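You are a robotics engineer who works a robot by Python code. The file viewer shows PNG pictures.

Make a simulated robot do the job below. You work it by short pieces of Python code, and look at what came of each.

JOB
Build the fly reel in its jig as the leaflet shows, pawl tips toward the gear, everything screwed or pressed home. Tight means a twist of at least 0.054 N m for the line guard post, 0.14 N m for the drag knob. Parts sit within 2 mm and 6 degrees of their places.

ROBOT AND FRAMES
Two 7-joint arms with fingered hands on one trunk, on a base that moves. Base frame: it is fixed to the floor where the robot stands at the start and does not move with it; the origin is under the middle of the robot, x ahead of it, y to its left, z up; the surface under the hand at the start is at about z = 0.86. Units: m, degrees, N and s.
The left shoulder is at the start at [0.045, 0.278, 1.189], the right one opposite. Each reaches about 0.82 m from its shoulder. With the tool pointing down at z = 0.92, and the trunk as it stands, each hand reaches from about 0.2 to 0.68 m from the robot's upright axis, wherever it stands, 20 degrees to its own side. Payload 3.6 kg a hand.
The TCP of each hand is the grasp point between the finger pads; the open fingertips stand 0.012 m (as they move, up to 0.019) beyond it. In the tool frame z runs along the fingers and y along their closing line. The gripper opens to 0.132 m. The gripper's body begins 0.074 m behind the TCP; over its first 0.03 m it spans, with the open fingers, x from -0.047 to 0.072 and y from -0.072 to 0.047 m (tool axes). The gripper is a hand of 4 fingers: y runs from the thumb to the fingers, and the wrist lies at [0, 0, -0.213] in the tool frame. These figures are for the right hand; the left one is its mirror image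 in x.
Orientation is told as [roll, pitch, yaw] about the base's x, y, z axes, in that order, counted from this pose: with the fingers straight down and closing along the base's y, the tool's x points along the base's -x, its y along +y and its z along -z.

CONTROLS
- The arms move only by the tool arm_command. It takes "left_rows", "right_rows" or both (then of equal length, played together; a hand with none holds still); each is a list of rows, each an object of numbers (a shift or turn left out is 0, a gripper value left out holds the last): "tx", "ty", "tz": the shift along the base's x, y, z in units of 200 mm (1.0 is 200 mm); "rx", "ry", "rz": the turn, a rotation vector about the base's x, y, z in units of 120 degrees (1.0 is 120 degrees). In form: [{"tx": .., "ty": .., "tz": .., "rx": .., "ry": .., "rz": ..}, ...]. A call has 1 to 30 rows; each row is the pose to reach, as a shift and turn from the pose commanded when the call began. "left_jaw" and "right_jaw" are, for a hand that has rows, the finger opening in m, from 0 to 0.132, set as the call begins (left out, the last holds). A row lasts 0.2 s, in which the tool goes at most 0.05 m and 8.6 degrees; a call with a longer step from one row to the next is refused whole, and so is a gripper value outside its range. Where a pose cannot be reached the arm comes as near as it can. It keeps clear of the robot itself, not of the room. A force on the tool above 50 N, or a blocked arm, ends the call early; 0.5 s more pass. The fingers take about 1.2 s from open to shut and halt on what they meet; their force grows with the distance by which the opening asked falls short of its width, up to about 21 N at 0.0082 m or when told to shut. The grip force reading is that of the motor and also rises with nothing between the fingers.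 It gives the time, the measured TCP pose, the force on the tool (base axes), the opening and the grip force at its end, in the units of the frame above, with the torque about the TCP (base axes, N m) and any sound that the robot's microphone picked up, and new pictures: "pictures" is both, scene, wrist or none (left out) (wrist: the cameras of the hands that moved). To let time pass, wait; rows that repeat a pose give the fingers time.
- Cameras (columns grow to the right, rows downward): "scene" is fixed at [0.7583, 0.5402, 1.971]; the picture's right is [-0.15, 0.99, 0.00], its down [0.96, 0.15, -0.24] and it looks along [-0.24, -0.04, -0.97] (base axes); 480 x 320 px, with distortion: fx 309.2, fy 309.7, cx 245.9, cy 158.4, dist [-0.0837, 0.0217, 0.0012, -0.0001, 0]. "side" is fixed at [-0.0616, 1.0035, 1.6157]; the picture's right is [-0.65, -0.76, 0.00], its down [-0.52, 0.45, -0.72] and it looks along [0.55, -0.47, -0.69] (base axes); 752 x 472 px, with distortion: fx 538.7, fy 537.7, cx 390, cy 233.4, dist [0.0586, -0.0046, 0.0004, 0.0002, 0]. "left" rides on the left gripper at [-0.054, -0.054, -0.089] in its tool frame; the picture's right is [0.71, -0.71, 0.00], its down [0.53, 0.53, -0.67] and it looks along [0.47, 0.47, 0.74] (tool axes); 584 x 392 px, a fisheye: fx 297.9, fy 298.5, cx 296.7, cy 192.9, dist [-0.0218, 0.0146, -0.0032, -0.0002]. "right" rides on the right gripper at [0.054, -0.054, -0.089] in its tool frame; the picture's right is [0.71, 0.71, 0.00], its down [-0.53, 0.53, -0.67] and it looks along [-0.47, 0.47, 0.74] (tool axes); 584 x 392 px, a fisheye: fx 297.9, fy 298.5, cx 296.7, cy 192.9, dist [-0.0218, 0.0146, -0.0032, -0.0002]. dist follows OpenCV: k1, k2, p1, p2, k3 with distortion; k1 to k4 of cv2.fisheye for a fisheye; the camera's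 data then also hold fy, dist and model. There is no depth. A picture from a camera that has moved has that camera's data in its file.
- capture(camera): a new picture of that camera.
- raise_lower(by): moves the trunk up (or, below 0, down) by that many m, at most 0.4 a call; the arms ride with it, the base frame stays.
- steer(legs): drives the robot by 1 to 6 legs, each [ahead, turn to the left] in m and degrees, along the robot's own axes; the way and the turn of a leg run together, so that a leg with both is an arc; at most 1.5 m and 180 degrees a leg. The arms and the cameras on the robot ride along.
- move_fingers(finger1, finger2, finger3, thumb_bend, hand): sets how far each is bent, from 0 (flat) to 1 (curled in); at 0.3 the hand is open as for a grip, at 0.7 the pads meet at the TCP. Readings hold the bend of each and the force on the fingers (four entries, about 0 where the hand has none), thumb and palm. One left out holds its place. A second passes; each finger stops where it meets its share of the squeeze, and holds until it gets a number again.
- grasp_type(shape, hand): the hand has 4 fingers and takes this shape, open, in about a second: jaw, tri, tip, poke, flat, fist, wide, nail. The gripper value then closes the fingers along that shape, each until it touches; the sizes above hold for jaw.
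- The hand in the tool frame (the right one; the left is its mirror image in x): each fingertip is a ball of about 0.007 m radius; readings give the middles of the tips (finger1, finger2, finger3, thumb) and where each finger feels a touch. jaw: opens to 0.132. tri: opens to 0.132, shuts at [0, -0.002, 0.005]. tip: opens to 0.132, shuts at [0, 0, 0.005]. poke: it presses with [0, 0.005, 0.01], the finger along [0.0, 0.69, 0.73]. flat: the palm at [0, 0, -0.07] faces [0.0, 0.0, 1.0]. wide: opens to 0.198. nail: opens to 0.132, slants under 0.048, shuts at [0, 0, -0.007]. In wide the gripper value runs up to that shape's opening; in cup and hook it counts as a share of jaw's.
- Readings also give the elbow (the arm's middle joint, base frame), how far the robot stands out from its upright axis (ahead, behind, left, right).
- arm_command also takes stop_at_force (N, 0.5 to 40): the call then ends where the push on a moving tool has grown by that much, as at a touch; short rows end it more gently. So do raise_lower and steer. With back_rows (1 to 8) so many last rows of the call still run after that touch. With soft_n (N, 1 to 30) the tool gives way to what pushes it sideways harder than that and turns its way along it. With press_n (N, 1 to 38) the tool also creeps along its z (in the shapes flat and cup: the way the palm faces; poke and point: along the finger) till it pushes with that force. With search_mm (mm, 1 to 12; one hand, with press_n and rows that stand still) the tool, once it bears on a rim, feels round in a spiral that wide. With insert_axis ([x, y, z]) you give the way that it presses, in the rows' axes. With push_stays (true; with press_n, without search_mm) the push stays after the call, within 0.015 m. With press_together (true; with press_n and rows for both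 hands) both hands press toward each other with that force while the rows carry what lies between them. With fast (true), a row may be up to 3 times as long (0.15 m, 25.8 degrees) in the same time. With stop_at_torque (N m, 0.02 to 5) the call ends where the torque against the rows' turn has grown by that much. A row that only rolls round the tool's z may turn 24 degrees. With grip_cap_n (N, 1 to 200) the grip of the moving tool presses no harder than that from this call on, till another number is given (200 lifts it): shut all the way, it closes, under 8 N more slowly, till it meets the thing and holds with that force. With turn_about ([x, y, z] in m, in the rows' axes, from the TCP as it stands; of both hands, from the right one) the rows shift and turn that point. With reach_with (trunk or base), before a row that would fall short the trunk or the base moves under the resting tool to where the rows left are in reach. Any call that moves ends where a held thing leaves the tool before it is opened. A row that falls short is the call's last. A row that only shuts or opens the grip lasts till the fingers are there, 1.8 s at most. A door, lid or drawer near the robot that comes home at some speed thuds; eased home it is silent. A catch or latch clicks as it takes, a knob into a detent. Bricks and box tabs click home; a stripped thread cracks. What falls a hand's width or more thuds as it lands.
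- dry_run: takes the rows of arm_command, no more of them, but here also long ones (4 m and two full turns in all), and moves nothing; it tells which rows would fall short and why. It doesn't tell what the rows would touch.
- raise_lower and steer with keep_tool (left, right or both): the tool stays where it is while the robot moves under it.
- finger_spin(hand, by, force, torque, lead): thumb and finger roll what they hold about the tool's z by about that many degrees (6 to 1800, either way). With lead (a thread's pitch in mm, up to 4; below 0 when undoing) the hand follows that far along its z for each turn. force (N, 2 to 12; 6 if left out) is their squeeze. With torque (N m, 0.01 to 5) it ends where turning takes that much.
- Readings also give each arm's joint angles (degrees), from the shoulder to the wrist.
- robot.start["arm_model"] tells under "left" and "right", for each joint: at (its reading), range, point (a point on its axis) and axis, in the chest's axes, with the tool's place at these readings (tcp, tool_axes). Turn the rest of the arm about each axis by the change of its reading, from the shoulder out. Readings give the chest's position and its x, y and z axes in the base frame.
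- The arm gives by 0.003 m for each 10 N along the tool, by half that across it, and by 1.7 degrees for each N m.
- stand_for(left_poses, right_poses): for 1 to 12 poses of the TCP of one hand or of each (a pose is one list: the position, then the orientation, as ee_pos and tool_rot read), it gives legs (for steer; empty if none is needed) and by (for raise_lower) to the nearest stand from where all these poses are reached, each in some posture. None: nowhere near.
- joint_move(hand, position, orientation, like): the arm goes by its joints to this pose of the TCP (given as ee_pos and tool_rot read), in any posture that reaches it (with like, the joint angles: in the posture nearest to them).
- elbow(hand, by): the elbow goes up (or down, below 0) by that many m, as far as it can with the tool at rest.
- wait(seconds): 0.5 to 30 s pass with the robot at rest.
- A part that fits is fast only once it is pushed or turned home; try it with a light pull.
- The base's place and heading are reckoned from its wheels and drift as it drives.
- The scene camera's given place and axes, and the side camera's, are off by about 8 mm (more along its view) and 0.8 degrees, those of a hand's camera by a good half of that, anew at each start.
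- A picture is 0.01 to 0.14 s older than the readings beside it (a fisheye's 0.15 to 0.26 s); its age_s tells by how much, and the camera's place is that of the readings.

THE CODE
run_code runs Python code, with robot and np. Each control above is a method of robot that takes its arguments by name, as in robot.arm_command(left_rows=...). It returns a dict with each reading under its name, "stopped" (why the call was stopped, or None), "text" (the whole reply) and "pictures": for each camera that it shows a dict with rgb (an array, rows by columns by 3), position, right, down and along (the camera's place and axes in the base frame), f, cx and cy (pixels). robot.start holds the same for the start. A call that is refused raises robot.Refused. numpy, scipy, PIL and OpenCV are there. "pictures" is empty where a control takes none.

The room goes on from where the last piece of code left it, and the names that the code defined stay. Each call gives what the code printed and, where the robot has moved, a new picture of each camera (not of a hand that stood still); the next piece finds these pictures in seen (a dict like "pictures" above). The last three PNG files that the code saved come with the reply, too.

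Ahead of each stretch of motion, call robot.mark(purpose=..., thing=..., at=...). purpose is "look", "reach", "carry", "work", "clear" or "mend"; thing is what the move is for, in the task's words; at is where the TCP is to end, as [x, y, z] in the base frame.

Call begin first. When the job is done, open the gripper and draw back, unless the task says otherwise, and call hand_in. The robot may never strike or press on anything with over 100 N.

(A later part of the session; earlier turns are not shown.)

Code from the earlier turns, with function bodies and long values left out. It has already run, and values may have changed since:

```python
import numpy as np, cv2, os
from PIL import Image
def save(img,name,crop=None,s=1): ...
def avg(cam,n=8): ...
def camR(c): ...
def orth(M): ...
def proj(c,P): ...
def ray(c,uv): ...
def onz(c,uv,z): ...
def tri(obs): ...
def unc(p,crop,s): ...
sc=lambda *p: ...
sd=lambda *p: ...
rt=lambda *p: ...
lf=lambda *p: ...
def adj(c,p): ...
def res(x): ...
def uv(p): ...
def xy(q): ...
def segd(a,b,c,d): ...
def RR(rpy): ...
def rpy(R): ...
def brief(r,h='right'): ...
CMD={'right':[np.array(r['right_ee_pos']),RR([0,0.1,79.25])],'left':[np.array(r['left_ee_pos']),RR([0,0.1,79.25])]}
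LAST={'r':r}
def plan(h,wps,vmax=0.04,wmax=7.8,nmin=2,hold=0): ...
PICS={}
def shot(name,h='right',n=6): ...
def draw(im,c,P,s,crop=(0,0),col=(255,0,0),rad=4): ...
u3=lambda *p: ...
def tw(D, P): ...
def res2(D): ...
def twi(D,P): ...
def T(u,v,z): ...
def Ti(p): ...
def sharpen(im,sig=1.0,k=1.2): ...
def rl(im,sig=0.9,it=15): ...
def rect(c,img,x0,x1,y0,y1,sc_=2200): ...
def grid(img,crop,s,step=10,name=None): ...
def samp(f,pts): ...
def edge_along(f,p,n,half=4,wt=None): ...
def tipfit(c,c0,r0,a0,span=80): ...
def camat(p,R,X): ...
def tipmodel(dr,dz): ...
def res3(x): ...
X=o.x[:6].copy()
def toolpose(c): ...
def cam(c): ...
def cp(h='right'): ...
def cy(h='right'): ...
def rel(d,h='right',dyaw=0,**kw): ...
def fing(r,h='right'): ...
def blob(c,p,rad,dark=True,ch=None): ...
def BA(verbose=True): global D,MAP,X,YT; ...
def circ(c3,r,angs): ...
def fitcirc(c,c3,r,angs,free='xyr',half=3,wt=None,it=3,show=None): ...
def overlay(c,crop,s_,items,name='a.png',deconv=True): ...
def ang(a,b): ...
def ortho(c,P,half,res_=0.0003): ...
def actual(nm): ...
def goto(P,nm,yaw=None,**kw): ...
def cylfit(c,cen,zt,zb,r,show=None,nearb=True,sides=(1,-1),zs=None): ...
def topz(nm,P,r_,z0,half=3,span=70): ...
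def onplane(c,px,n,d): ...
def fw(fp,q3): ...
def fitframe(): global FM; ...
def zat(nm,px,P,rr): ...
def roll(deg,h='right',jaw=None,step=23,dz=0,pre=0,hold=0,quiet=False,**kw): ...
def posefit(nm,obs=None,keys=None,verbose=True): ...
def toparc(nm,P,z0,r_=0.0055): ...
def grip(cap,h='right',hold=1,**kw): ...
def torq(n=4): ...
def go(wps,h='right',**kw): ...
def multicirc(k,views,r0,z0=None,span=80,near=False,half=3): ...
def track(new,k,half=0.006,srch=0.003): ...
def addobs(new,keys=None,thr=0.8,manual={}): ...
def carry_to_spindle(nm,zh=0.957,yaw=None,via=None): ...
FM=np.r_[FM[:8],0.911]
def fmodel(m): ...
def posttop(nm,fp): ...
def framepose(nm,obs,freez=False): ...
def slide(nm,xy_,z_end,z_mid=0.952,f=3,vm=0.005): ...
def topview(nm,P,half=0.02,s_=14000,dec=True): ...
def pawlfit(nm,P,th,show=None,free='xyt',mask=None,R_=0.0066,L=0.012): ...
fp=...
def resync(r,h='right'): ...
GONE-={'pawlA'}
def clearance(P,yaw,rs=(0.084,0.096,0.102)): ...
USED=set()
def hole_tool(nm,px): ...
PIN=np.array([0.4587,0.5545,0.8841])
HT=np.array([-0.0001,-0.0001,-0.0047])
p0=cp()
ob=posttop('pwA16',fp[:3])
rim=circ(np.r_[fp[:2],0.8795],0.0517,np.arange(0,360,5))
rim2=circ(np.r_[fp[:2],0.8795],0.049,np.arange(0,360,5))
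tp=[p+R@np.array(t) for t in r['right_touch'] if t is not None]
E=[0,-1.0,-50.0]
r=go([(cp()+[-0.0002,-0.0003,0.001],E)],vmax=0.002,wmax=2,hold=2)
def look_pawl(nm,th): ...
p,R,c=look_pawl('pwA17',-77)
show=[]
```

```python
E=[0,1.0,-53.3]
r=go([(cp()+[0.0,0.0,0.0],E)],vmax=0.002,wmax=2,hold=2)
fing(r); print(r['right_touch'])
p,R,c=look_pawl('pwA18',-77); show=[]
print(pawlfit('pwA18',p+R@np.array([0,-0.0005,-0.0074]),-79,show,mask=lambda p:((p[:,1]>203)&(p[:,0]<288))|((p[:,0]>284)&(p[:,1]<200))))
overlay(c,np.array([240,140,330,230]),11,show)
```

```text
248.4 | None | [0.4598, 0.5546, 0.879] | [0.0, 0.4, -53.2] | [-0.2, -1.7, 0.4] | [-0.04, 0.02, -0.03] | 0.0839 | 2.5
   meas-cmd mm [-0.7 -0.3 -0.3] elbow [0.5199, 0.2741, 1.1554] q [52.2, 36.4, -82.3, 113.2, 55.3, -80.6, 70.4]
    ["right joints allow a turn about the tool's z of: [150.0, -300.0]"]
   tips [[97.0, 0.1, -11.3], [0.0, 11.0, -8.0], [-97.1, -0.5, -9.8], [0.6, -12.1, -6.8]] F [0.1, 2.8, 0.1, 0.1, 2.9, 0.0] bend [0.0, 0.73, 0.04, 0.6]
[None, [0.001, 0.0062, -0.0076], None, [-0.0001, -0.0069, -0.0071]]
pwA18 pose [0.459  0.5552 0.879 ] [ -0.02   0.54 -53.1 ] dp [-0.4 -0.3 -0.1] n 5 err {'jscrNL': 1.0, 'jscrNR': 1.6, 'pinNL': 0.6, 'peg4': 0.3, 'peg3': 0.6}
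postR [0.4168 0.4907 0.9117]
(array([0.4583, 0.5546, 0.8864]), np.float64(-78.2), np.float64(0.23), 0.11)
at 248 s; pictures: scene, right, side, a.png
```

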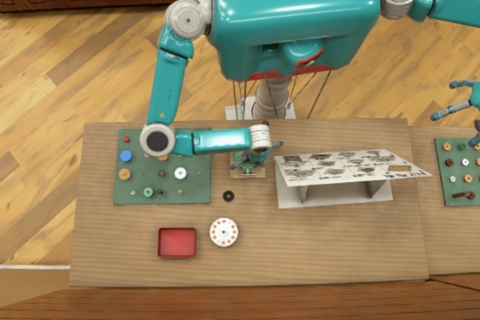

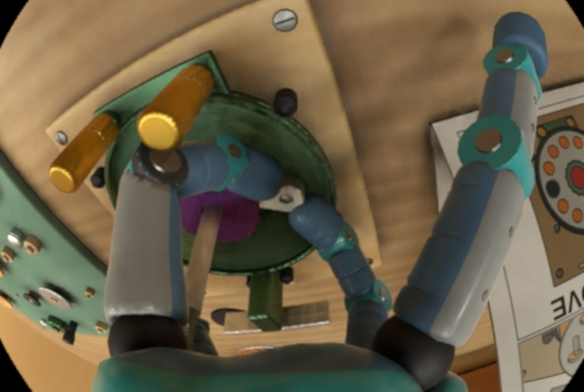

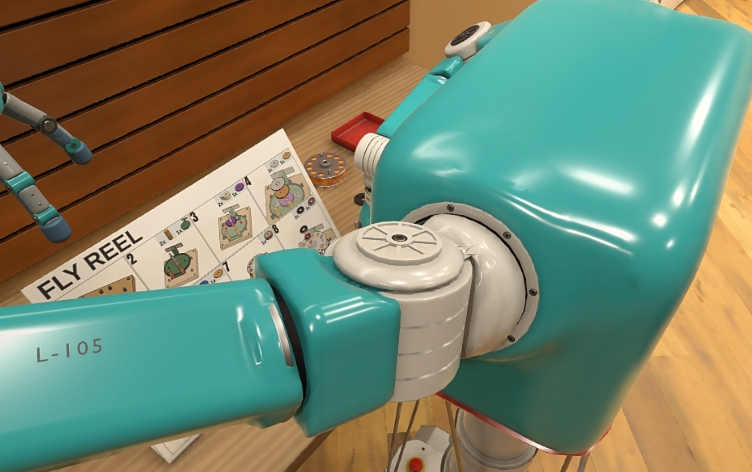

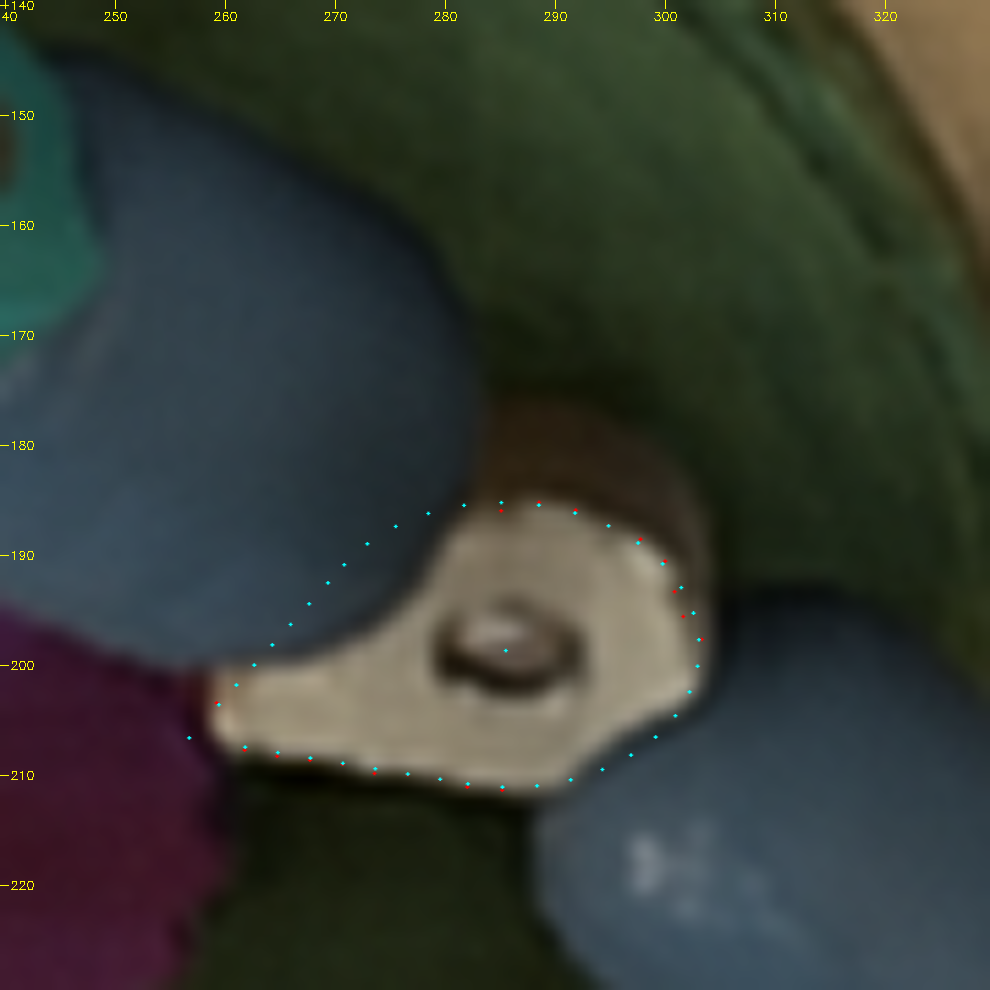

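```python
robot.mark(purpose='clear',thing='pawl',at=[0.459,0.5545,0.90])
r=robot.arm_command(right_rows=[dict(tx=0.0)],right_jaw=0.017); LAST['r']=r
brief(r); fing(r); print(r['right_shape'],r.get('right_touch'))
p,R,c=look_pawl('pwA19',-77); show=[]
overlay(c,np.array([240,140,330,230]),11,show)
```

```text
249.5 | None | [0.4599, 0.5546, 0.879] | [0.0, 0.4, -52.9] | [-0.4, -0.9, -0.5] | [-0.04, -0.02, 0.01] | 0.0164 | 0.1
   tips [[97.0, 0.1, -11.3], [-0.3, 13.6, -8.1], [-96.0, 0.2, -8.9], [-0.2, -15.4, -7.2]] F [0.0, 0.0, 0.0, 0.1, 0.1, 0.0] bend [0.0, 0.72, 0.05, 0.58]
nail None
pwA19 pose [0.4591 0.5552 0.879 ] [ -0.02   0.54 -53.04] dp [-0.4 -0.4 -0.1] n 5 err {'jscrNL': 1.3, 'jscrNR': 1.6, 'pinNL': 0.6, 'peg4': 0.2, 'peg3': 0.7}
postR [0.4168 0.4907 0.9117]
postL [0.4097 0.5327 0.9117]
at 250 s; pictures: scene, right, side, a.png
```

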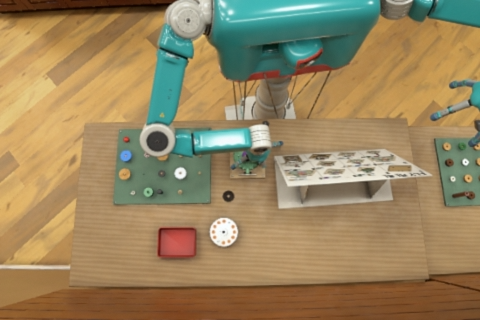

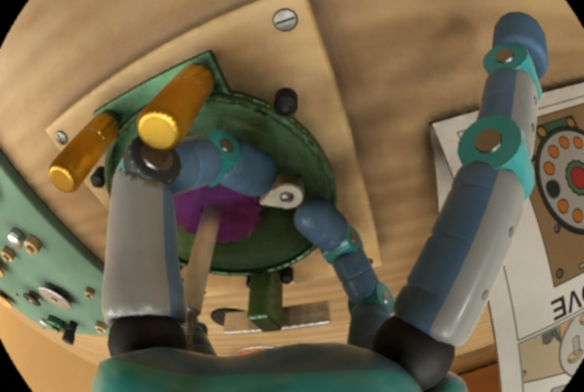

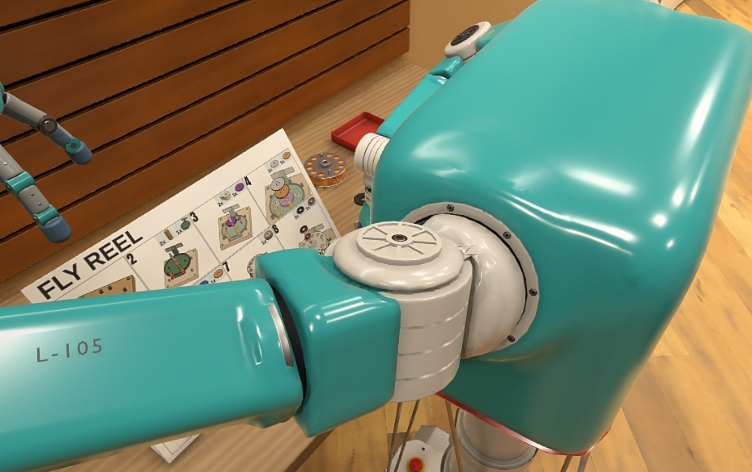

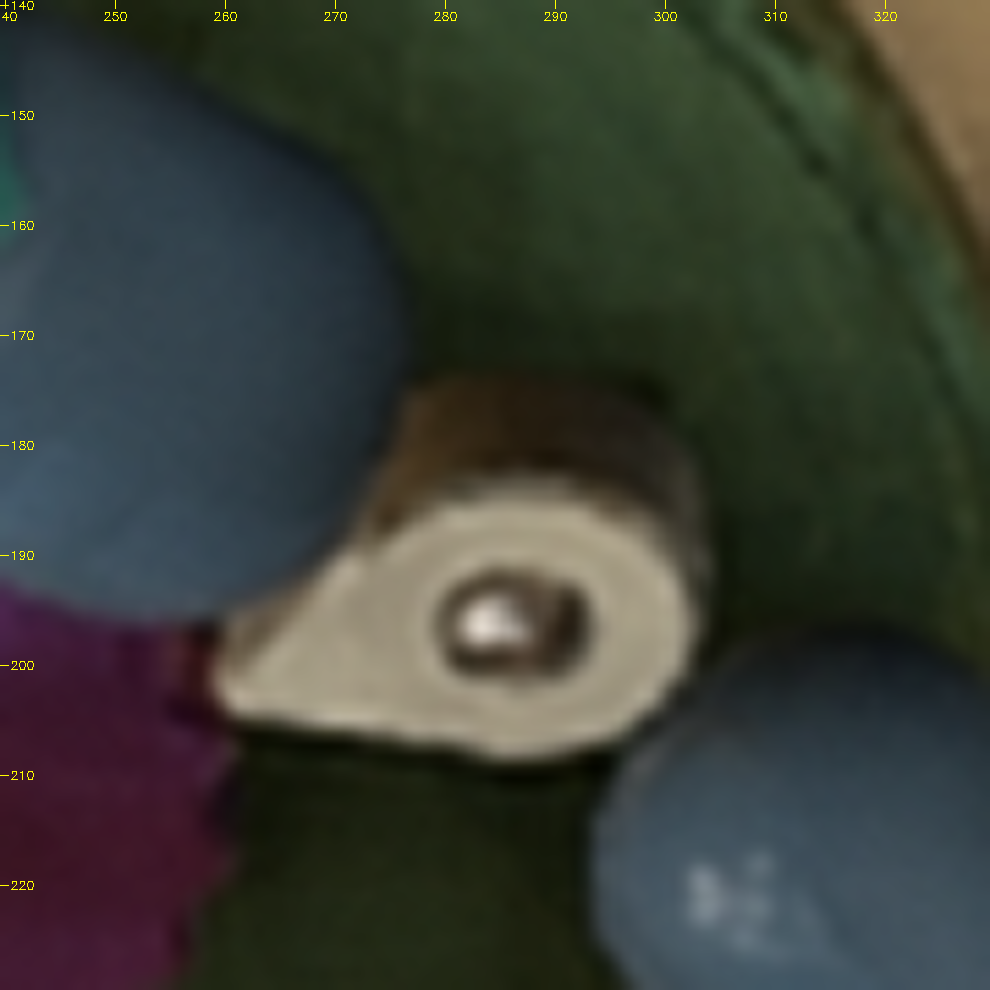

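```python
c=cam('pwA19'); show=[]
msk=lambda p:~((p[:,0]<274)&(p[:,1]<192))
for z in [0.882,0.883,0.884,0.885]:
    P0_=np.ravel(onz(c,(286,196.5),z)); show=[]
    print(z,pawlfit('pwA19',P0_,-78,show,mask=msk), 'pin top px->',np.ravel(onz(c,(284.3,196.3),0.8841)))
ob=posttop('pwA19',fp[:3]); x=framepose('pwA19',ob); print(np.ravel(fw(x[:3],fmodel(FM)['ppL'])))
for z in [0.8763,0.8775,0.879]:
    xx,e=fitcirc(c,np.r_[np.ravel(onz(c,(287,185),z))],0.0066,np.arange(150,250,8),'xy',half=3,show=show); print(z,xx,e)
print(FM)
overlay(c,np.array([240,140,330,230]),11,show)
```

```text
0.882 (array([0.4614, 0.5542, 0.882 ]), np.float64(-79.7), np.float64(-0.28), 0.13) pin top px-> [0.4592 0.554  0.8841]
0.883 (array([0.4605, 0.5543, 0.883 ]), np.float64(-79.4), np.float64(-0.41), 0.11) pin top px-> [0.4592 0.554  0.8841]
0.884 (array([0.4596, 0.5545, 0.884 ]), np.float64(-79.4), np.float64(-0.56), 0.12) pin top px-> [0.4592 0.554  0.8841]
0.885 (array([0.4587, 0.5546, 0.885 ]), np.float64(-79.3), np.float64(-0.7), 0.11) pin top px-> [0.4592 0.554  0.8841]
frame [0.465  0.5206] 9.58 postz 0.9117 [ 0.8 -0.4 -0.3  0.1]
[0.4595 0.5533 0.8841]
0.8763 [0.4607 0.5558 0.8763 0.0066] 0.4164698486978355
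0.8775 [0.4598 0.556  0.8775 0.0066] 0.36759864016962807
0.879 [0.4587 0.5563 0.879  0.0066] 0.3445388564313159
[0.0525 0.021  0.8903 0.8808 0.0331 0.8841 0.9407 0.8764 0.9117]
at 250 s; pictures: a.png
```

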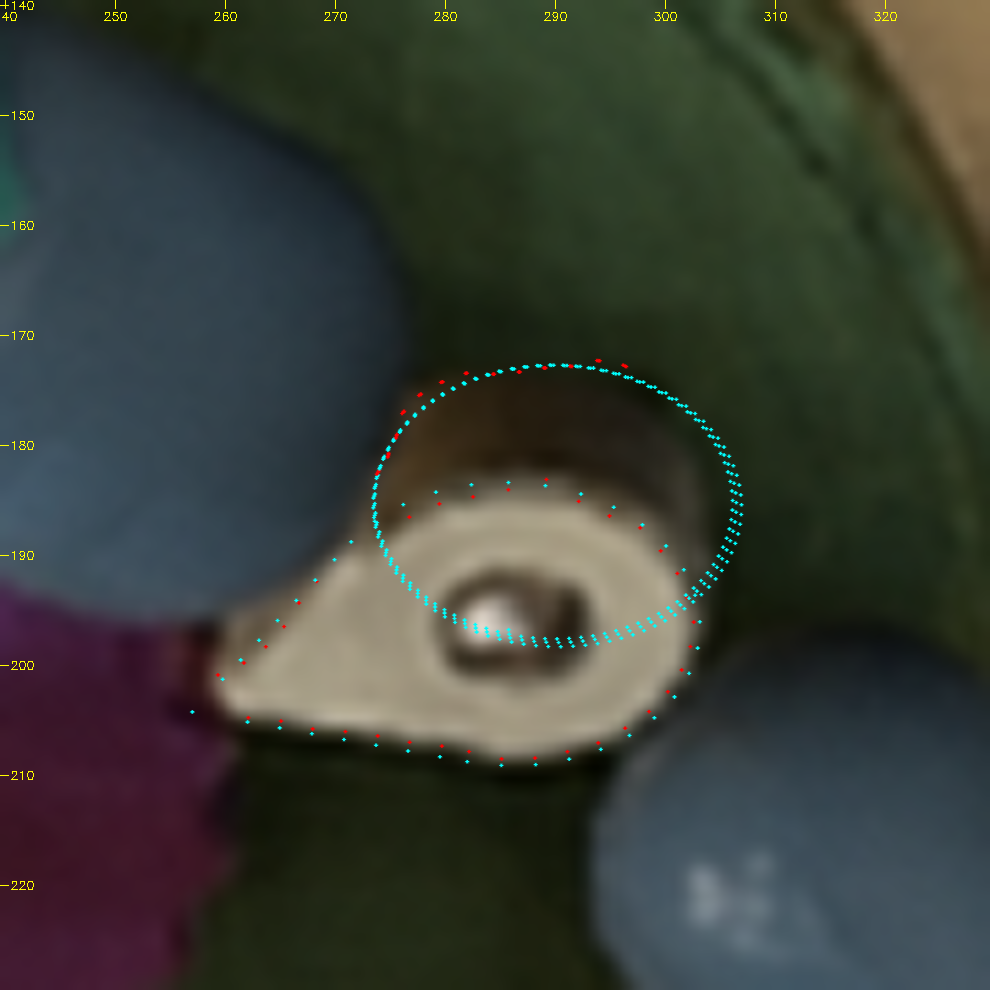

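```python
ct=camat(np.zeros(3),np.eye(3),X)
for nm,pxs in [('grip',{'thDIP':(235,152),'thPIP':(167,158),'f2DIP':(349,234),'f2PIP':(382,293)}),('open17',{'thDIP':(226,146),'thPIP':(154,160),'f2DIP':(355,240),'f2PIP':(384,297)})]:
    print(nm,{k:np.round(onplane(ct,v,[1,0,0],0.008)*1000,1).tolist() for k,v in pxs.items()})
# foot
c=cam('pwA16'); c2=cam('pwA13')
import itertools
def tri2(ca,pa,cb,pb):
    A=np.zeros((3,3)); b=np.zeros(3)
    for c_,p_ in ((ca,pa),(cb,pb)):
        d=np.ravel(ray(c_,p_)); d/=np.linalg.norm(d); M_=np.eye(3)-np.outer(d,d); A+=M_; b+=M_@c_['position']
    return np.linalg.solve(A,b)
def tofr(P):
    a=fp[2]; d=P[:2]-fp[:2]; return np.round(np.r_[d@[np.cos(a),np.sin(a)],d@[-np.sin(a),np.cos(a)],P[2]],4)
for k,(pa,pb) in {'footTopL':((310.5,323),(313.5,292)),'footBotL':((310.5,301),(312.5,272)),'stemTopNR':((232,313),(241,281.5)),'stemTopNL':((251,312),(258,280.5))}.items():
    print(k,tofr(tri2(c,pa,c2,pb)))
ims=[]
for k in ['pA4','pB4','gear3','jig2']:
    if k in PICS: ims.append(PICS[k]['rgb'])
Image.fromarray(cv2.resize(np.vstack([np.hstack(ims[:2]),np.hstack(ims[2:])]),None,fx=1.3,fy=1.3)).save('a.png')
print(clearance(np.array([0.667,0.141]),-45))
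```

```text
grip {'thDIP': [8.0, -29.6, -14.0], 'thPIP': [8.0, -47.0, -33.8], 'f2DIP': [8.0, 26.5, -13.4], 'f2PIP': [8.0, 44.8, -33.9]}
open17 {'thDIP': [8.0, -33.1, -14.3], 'thPIP': [8.0, -49.5, -36.9], 'f2DIP': [8.0, 30.3, -14.4], 'f2PIP': [8.0, 45.9, -35.4]}
footTopL [0.0704 0.0312 0.9063]
footBotL [0.068  0.0315 0.8943]
stemTopNR [ 0.0483 -0.0034  0.9086]
stemTopNL [0.0521 0.0047 0.9064]
[('corkC', np.float64(91.8)), ('spring', np.float64(-0.6)), ('knob', np.float64(23.7)), ('corkC', np.float64(8.3))]
at 250 s; pictures: a.png
```

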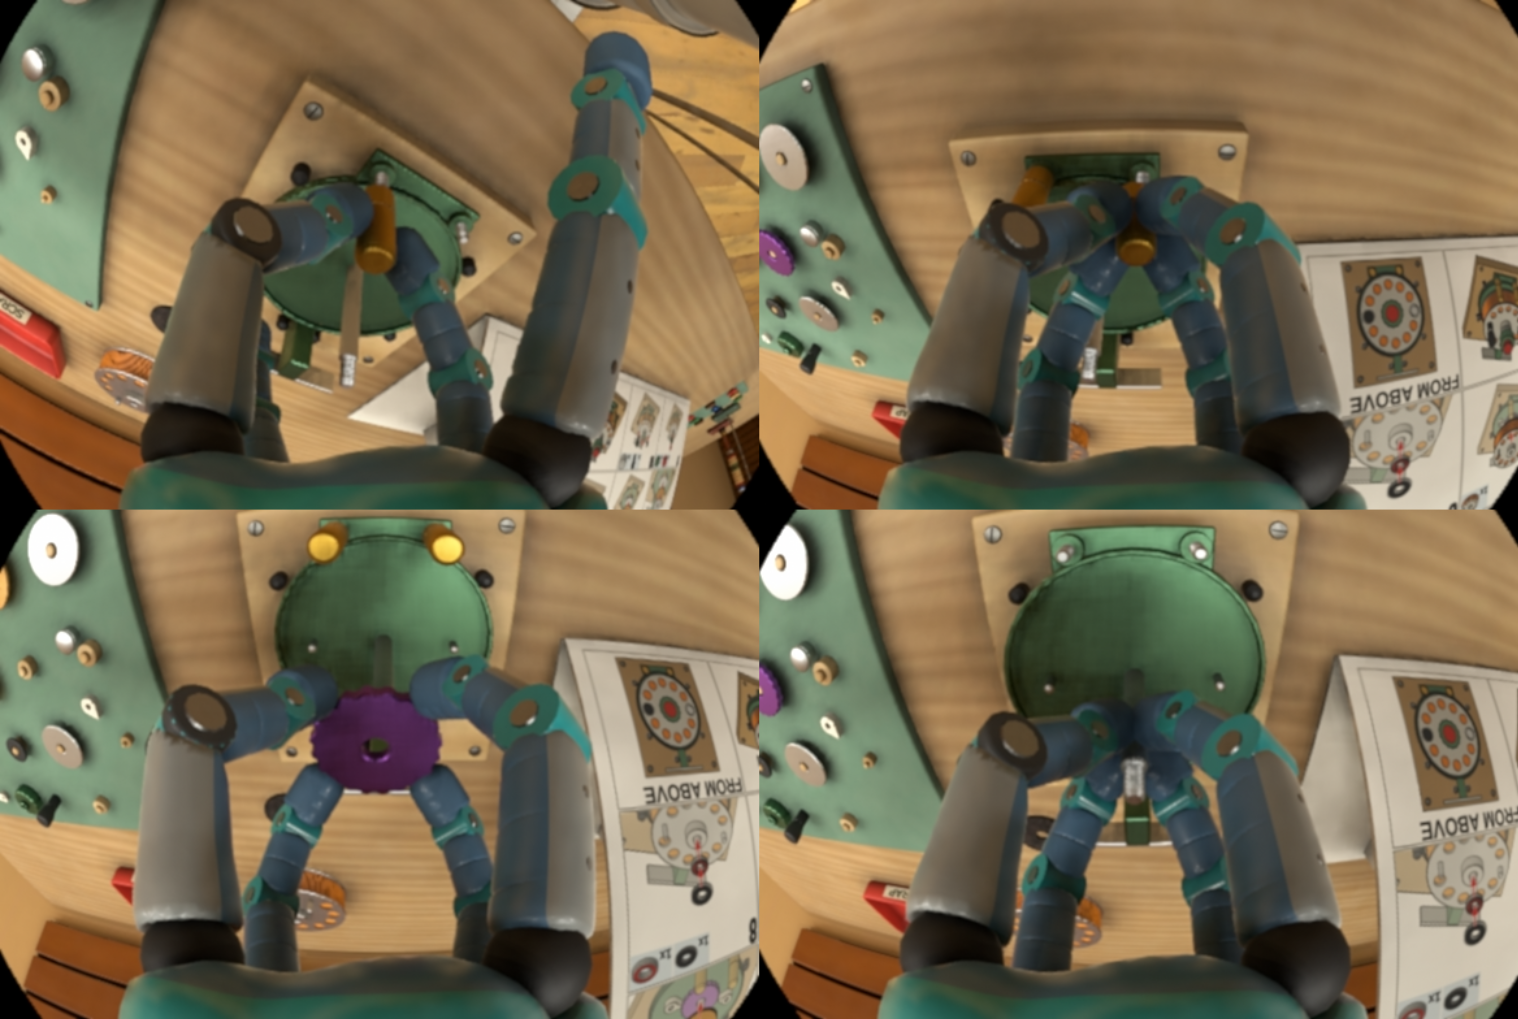

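```python
USED.add('pawlA')
p0=cp()
robot.mark(purpose='clear',thing='pawl',at=[float(p0[0]),float(p0[1]),0.92])
r=go([(p0+[0,0,0.036],[0,0.5,-52])],vmax=0.016)
q=shot('pwA20')
robot.mark(purpose='reach',thing='pawl',at=[0.667,0.141,0.872])
r=go([((p0[0]+0.002,p0[1]-0.002,0.952),-50),((0.50,0.47,0.966),-47),((0.62,0.22,0.945),-42),((0.6665,0.142,0.912),-40),((0.667,0.141,0.893),-40)],jaw=0.023,hold=2)
fing(r)
q=shot('pwB1'); posefit('pwB1',keys=['matscrew_FR','matscrew_NR','corkC','blue','spring','corkB','cap','matscrew_FL'])
c=cam('pwB1'); show=[]
print(pawlfit('pwB1',np.array([0.667,0.1413,0.8762]),-55,show))
a=overlay(c,np.array([240,120,330,210]),8,show,name=None)
b=grid(rl(PICS['pwA20']['f32']),np.array([240,100,330,190]),8)
Image.fromarray(np.hstack([a,b])).save('a.png')
```

```text
250.8 | None | [0.4606, 0.5548, 0.9145] | [0.0, -0.2, -51.8] | [0.0, 0.1, -0.2] | [0.0, 0.0, 0.04] | 0.0164 | 0.1
   meas-cmd mm [ 0.1 -0.1 -0.8] elbow [0.5302, 0.2765, 1.172] q [55.1, 37.9, -79.9, 117.9, 58.9, -84.6, 71.2]
    ["right joints allow a turn about the tool's z of: [130.0, -290.0]"]
254.3 | None | [0.6645, 0.1401, 0.8918] | [-0.1, -0.5, -39.7] | [0.9, -0.5, 0.0] | [-0.02, 0.01, -0.02] | 0.0226 | 0.1
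   meas-cmd mm [-2.5 -0.9 -1.2] elbow [0.4414, 0.0719, 1.2774] q [40.8, 83.5, -76.2, 82.0, 94.1, -52.3, -25.5]
    ["right joints allow a turn about the tool's z of: [200.0, -140.0]"]
   tips [[97.0, 0.1, -10.0], [-0.1, 17.5, -7.4], [-95.2, -0.1, -8.3], [0.5, -18.5, -7.0]] F [0.0, 0.0, 0.0, 0.1, 0.1, 0.0] bend [0.05, 0.69, 0.06, 0.57]
pwB1 pose [0.6643 0.1399 0.8917] [ -0.06  -0.39 -39.7 ] dp [-0.8 -0.3 -0. ] n 2 err {'matscrew_FR': 0.3, 'corkC': 0.2}
(array([0.6668, 0.1417, 0.8762]), np.float64(-59.7), np.float64(-0.39), 0.13)
at 254 s; pictures: scene, right, side, a.png
```

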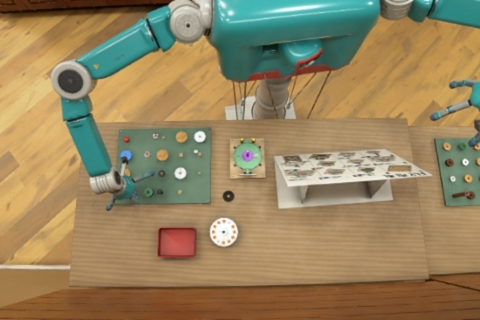

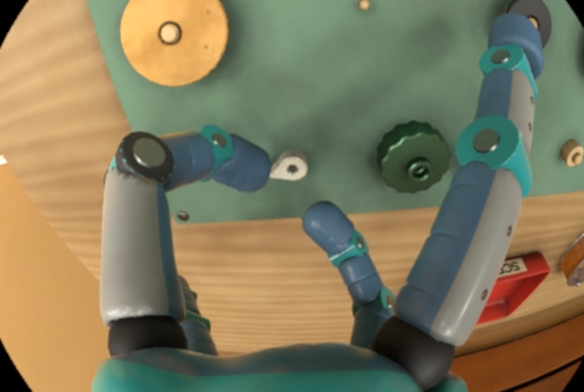

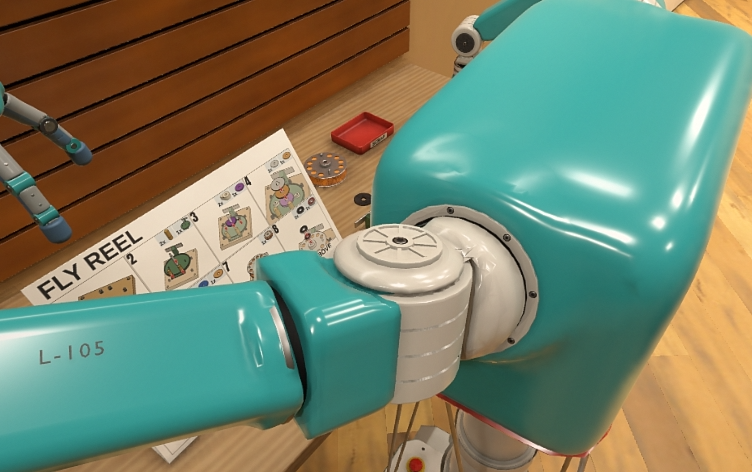

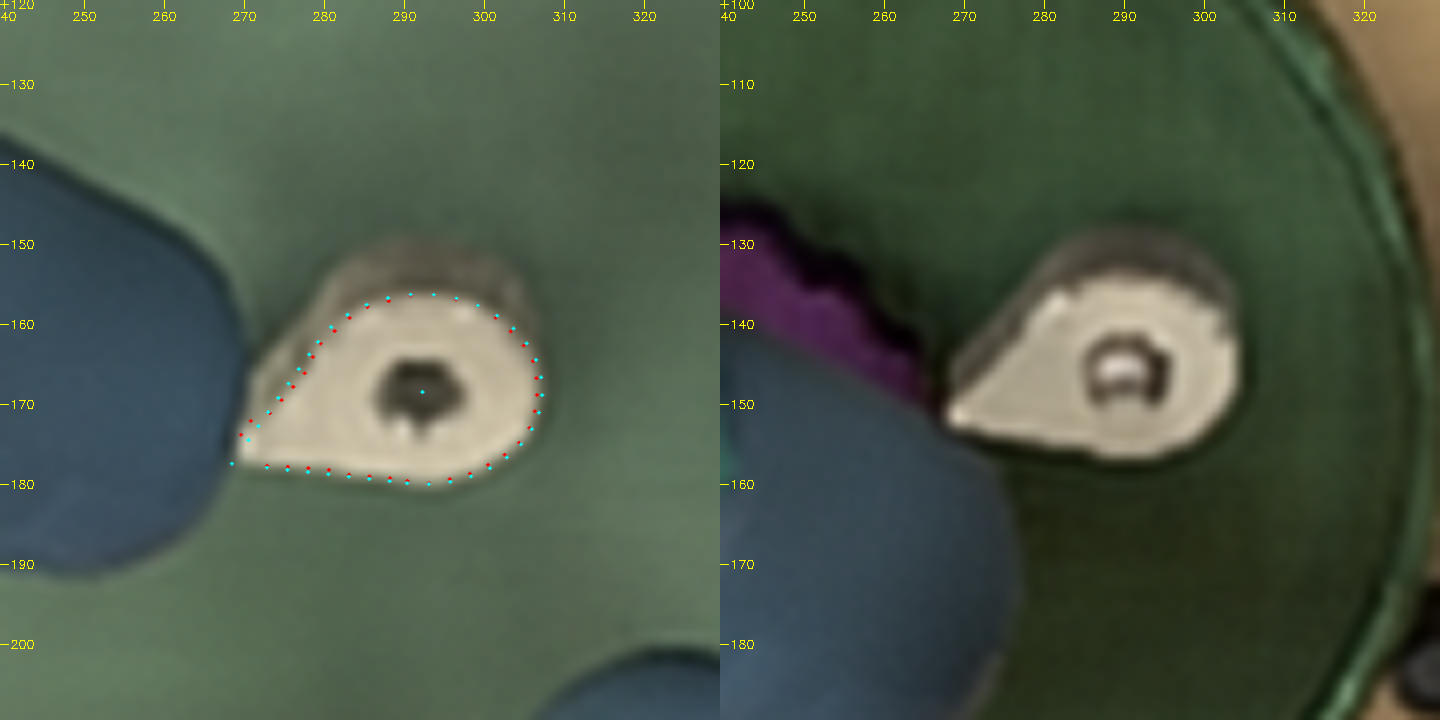

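```python
posefit('pwA20',keys=['jscrNL','jscrNR','pinNL','pinNR','matscrew_FL','peg4','peg3'])
a=pawlfit('pwA20',np.ravel(onz(cam('pwA20'),(289.3,145.5),0.8835)),-79); print(a)
b=pawlfit('pwA19',np.ravel(onz(cam('pwA19'),(286,196.5),0.8835)),-79,mask=msk); print(b)
print('pawl A top',tri2(cam('pwA20'),proj(cam('pwA20'),a[0])[0],cam('pwA19'),proj(cam('pwA19'),b[0])[0]))
x=framepose('pwA20',posttop('pwA20',fp[:3]))
PB=np.array([0.6668,0.1417,0.8762])
off=PICS['pwB1']['cmd'][0]-actual('pwB1'); print(off)
r=go([(np.r_[PB[:2],0.882]+off*0.9,-45.3),(np.r_[PB[:2],0.8725]+off*0.9,-45.3)],vmax=0.007,hold=1)
fing(r)
q=shot('pwB2'); c=cam('pwB2'); show=[]
f_=pawlfit('pwB2',PB,-60,show,mask=lambda p:(p[:,0]>275)); print(f_, 'tool',toolpose(q)[0])
overlay(c,np.array([230,140,350,240]),8,show)
```

```text
pwA20 pose [0.4592 0.5542 0.9134] [ -0.03  -0.05 -51.87] dp [-0.3 -0.2 -1.5] n 4 err {'jscrNR': 0.7, 'pinNL': 0.1, 'pinNR': 1.7, 'peg3': 0.3}
(array([0.4593, 0.5547, 0.8835]), np.float64(-78.5), np.float64(-0.32), 0.14)
(array([0.46  , 0.5544, 0.8835]), np.float64(-79.4), np.float64(-0.49), 0.11)
pawl A top [0.4573 0.555  0.8865]
frame [0.4647 0.5215] 9.46 postz 0.9117 [-0.2  0.1  0.1 -0.1]
[0.0027 0.0011 0.0013]
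255.6 | None | [0.6677, 0.1405, 0.8717] | [0.2, -0.7, -45.1] | [-0.2, 0.3, 0.0] | [0.0, 0.0, -0.01] | 0.0226 | 0.1
   meas-cmd mm [-1.5 -2.2 -2. ] elbow [0.4446, 0.0789, 1.2652] q [39.9, 80.7, -76.3, 78.9, 93.4, -50.9, -20.7]
    ["right joints allow a turn about the tool's z of: [190.0, -150.0]"]
   tips [[97.0, 0.1, -10.0], [-0.1, 17.5, -7.4], [-95.2, -0.1, -8.3], [0.5, -18.5, -7.0]] F [0.0, 0.1, 0.1, 0.0, 0.1, 0.0] bend [0.05, 0.69, 0.06, 0.57]
(array([0.6667, 0.1418, 0.8762]), np.float64(-59.5), np.float64(-0.63), 0.17) tool [0.6682 0.1414 0.8727]
at 256 s; pictures: scene, right, side, a.png
```

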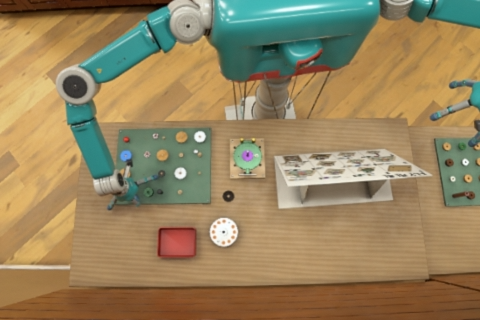

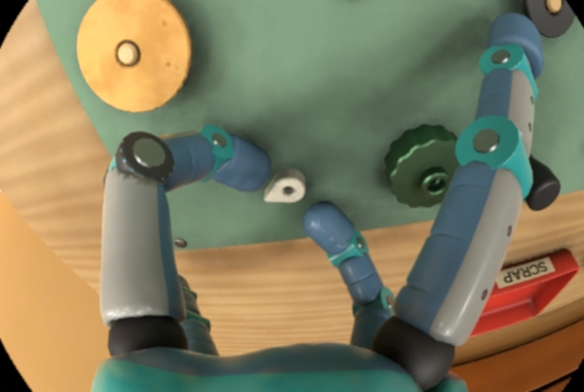

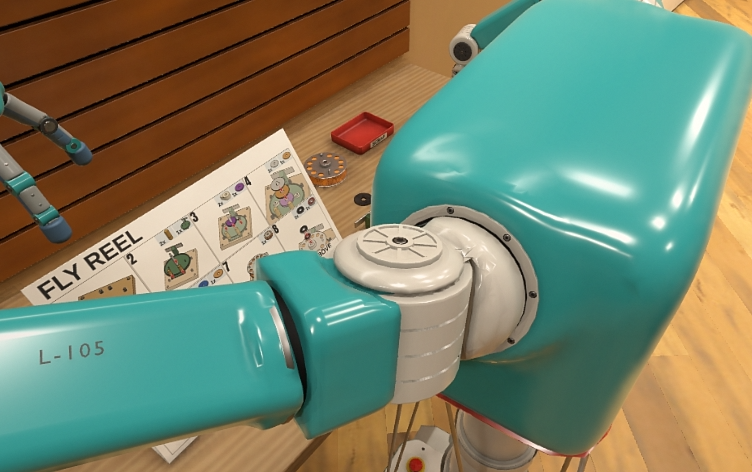

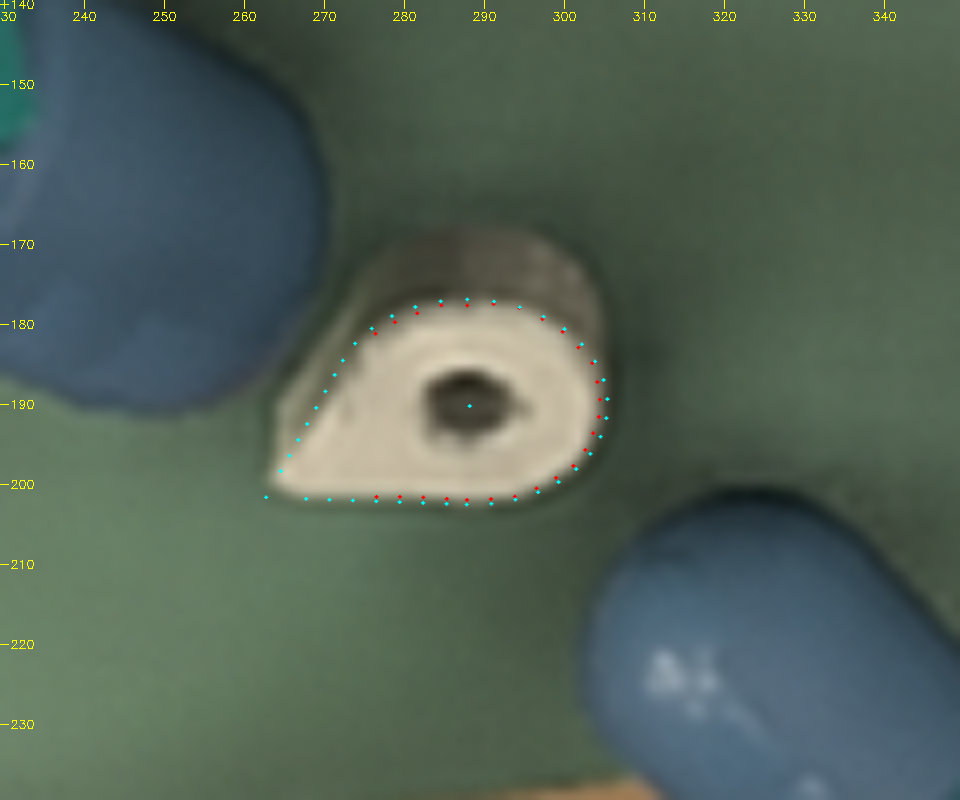

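```python
r=go([(cp()+[-0.0012,0.0004,-0.002],-45.3)],vmax=0.002)
r=robot.arm_command(right_rows=[dict(tx=0.0)]*3,right_jaw=0.0,grip_cap_n=4.5,press_n=2.5); LAST['r']=r; brief(r); fing(r); resync(r)
q=shot('pwB3')
Image.fromarray(grid(rl(q['f32']),np.array([230,140,350,240]),8)).save('a.png')
```

```text
256.7 | None | [0.6665, 0.143, 0.8711] | [0.2, -0.7, -45.1] | [-0.2, 0.3, -0.4] | [0.0, 0.01, 0.01] | 0.0226 | 0.1
   meas-cmd mm [-1.5 -0.1 -0.6] elbow [0.4458, 0.0792, 1.2673] q [39.8, 80.4, -76.4, 78.8, 93.3, -50.8, -20.6]
    ["right joints allow a turn about the tool's z of: [190.0, -150.0]"]
258.6 | None | [0.6654, 0.1434, 0.8713] | [0.2, -0.4, -45.0] | [-1.3, 0.8, 3.2] | [0.12, 0.13, 0.0] | 0.0075 | 5.1
   tips [[91.8, 0.1, -5.3], [-0.1, 12.2, -6.3], [-84.3, -0.5, 0.3], [1.1, -9.7, -7.0]] F [2.3, 4.8, 0.4, 0.1, 4.9, 0.1] bend [0.1, 0.72, 0.17, 0.62]
at 259 s; pictures: scene, right, side, a.png
```

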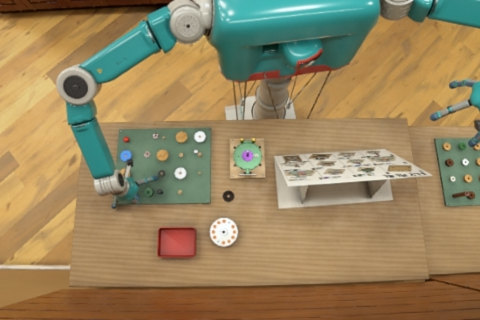

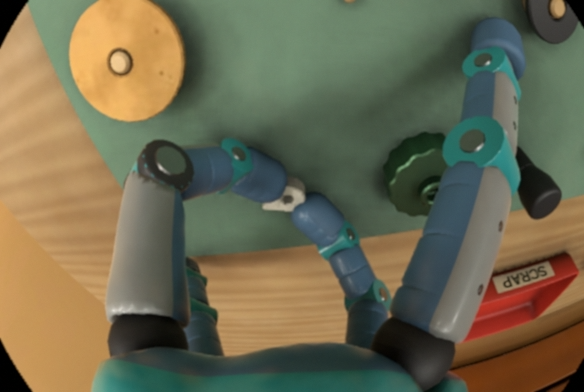

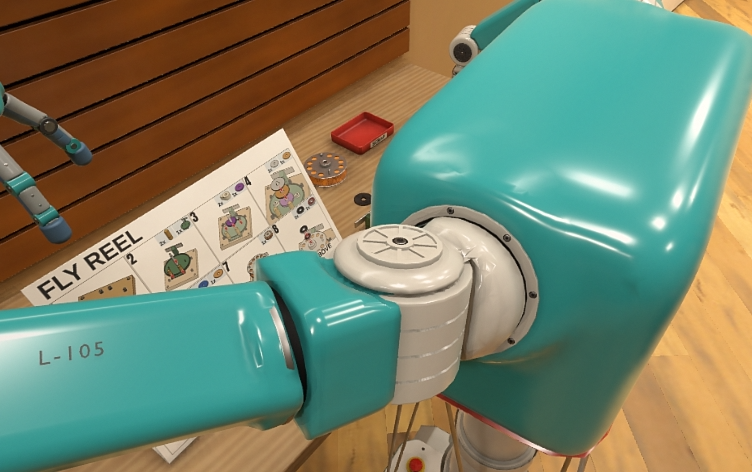

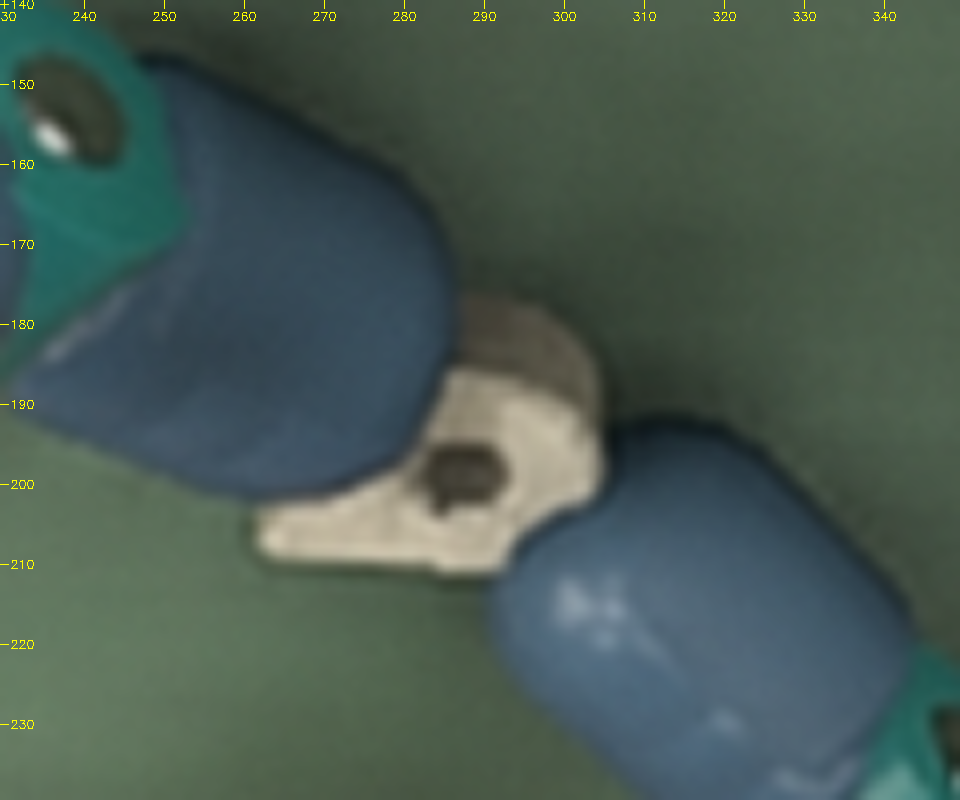

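```python
GONE.add('pawlB')
robot.mark(purpose='carry',thing='pawl',at=[0.470,0.489,0.879])
r=go([(cp()+[0.001,0,0.03],-45)],vmax=0.009)
fing(r)
r=robot.move_fingers(finger1=0.0,finger3=0.0,hand='right'); LAST['r']=r; brief(r); fing(r)
q=shot('pwB4'); c=cam('pwB4'); p,R=toolpose(q); show=[]
pm=lambda p:((p[:,1]>204)&(p[:,0]<289))|((p[:,0]>287)&(p[:,1]<200))
f_=pawlfit('pwB4',p+R@np.array([0,0,-0.0066]),-62,show,mask=pm); print(f_,R.T@(f_[0]-p),rpy(R))
print(hole_tool('pwB4',proj(c,f_[0])[0]))
overlay(c,np.array([240,150,330,230]),10,show)
```

```text
260.7 | None | [0.6669, 0.1418, 0.8981] | [0.1, -0.4, -45.0] | [-0.2, -0.1, -0.5] | [-0.01, 0.02, -0.01] | 0.0074 | 4.9
   meas-cmd mm [ 0.5 -1.6 -3.2] elbow [0.4418, 0.0717, 1.2809] q [40.9, 83.8, -75.1, 82.0, 94.3, -53.4, -20.5]
    ["right joints allow a turn about the tool's z of: [190.0, -150.0]"]
   tips [[83.7, -0.2, 0.4], [0.5, 10.8, -5.7], [-84.3, -0.5, 0.3], [1.1, -9.7, -7.0]] F [0.0, 4.9, 0.0, 0.1, 4.6, 0.1] bend [0.17, 0.73, 0.17, 0.62]
261.6 | None | [0.6666, 0.1417, 0.8984] | [0.1, -0.4, -45.0] | [0.0, 1.1, -0.5] | [0.03, 0.01, -0.01] | 0.0719 | 4.9
   tips [[86.6, -0.3, -0.8], [0.5, 10.8, -5.7], [-83.0, 0.0, 1.2], [1.1, -9.7, -7.0]] F [0.0, 5.0, 0.1, 0.0, 4.6, 0.0] bend [0.16, 0.73, 0.18, 0.62]
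(array([0.6656, 0.1415, 0.9056]), np.float64(-66.8), np.float64(-0.1), 0.23) [ 0.0006 -0.001  -0.0066] [  0.0894  -0.3429 -44.9811]
[-0.0012  0.0006 -0.004 ]
at 262 s; pictures: scene, right, side, a.png
```

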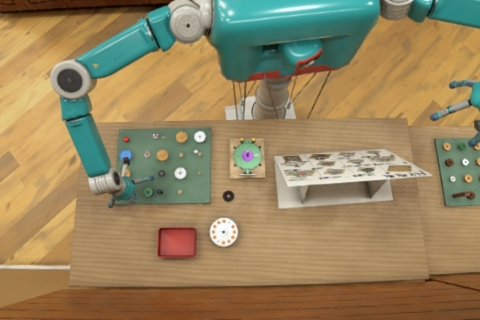

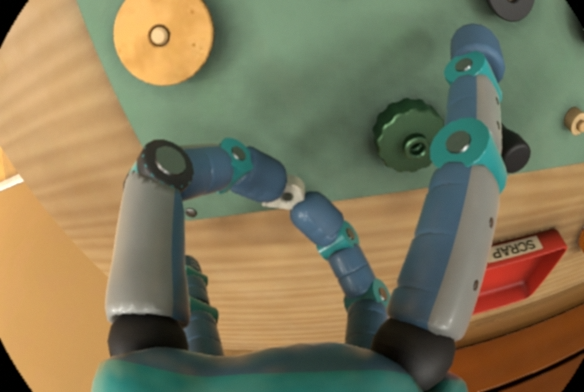

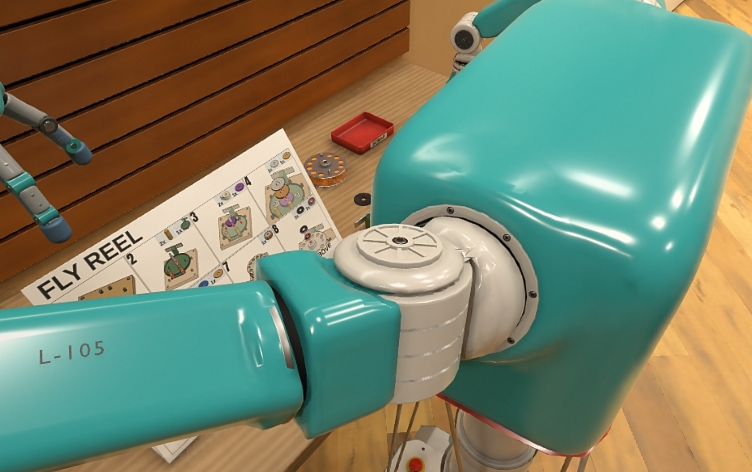

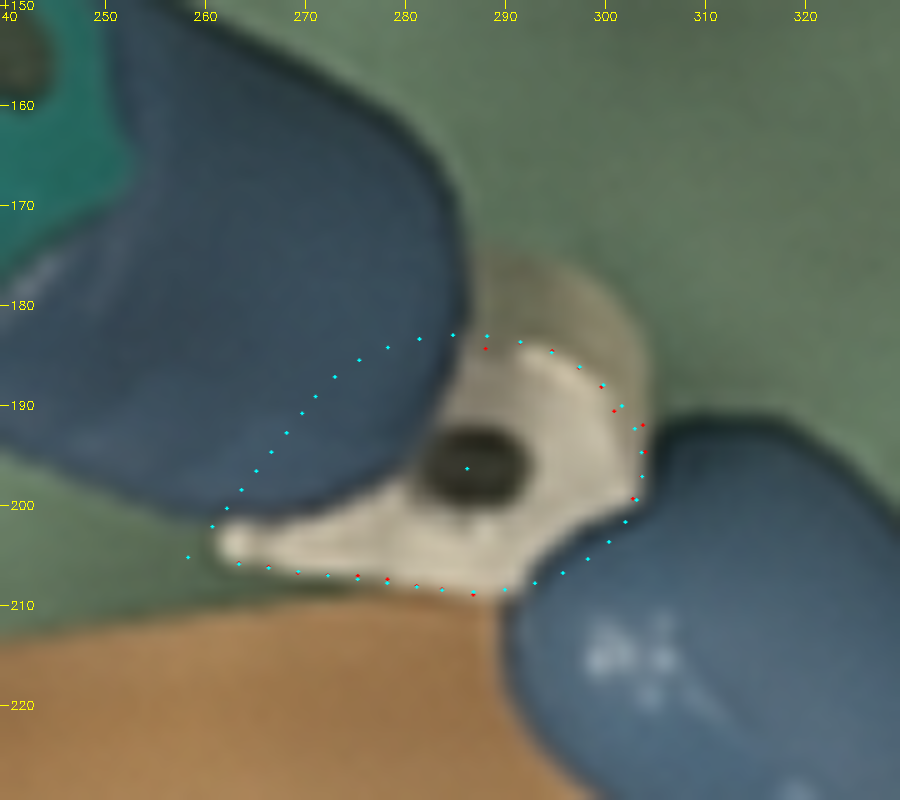

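```python
r=robot.wait(seconds=1.0); LAST['r']=r; brief(r); fing(r); print(r['right_touch'])
q=shot('pwB5'); c=cam('pwB5'); p,R=toolpose(q); show=[]
f_=pawlfit('pwB5',p+R@np.array([0,0,-0.005]),-66,show,mask=pm); print(f_,R.T@(f_[0]-p),rpy(R),proj(c,f_[0]))
ims=[grid(rl(PICS[k]['f32']),np.array([250,165,320,220]),10) for k in ['pwB3','pwB4','pwB5','pwA13']]
Image.fromarray(np.vstack([np.hstack(ims[:2]),np.hstack(ims[2:])])).save('a.png')
```

```text
262.6 | None | [0.6666, 0.1417, 0.8984] | [0.1, -0.4, -45.0] | [0.5, -0.2, -0.2] | [0.01, 0.0, 0.04] | 0.072 | 4.5
   tips [[86.6, -0.3, -0.8], [0.5, 10.8, -5.7], [-85.8, -0.3, -1.2], [1.1, -9.7, -7.0]] F [0.0, 4.9, 0.0, 0.0, 4.6, 0.0] bend [0.16, 0.73, 0.16, 0.62]
[None, [0.0006, 0.0064, -0.0051], None, [-0.0003, -0.0062, -0.0053]]
(array([0.667 , 0.1415, 0.904 ]), np.float64(-66.4), np.float64(0.13), 0.22) [-0.0005 -0.     -0.005 ] [  0.0906  -0.3418 -44.9801] [[286.3832 196.3443]]
at 263 s; pictures: scene, side, a.png
```

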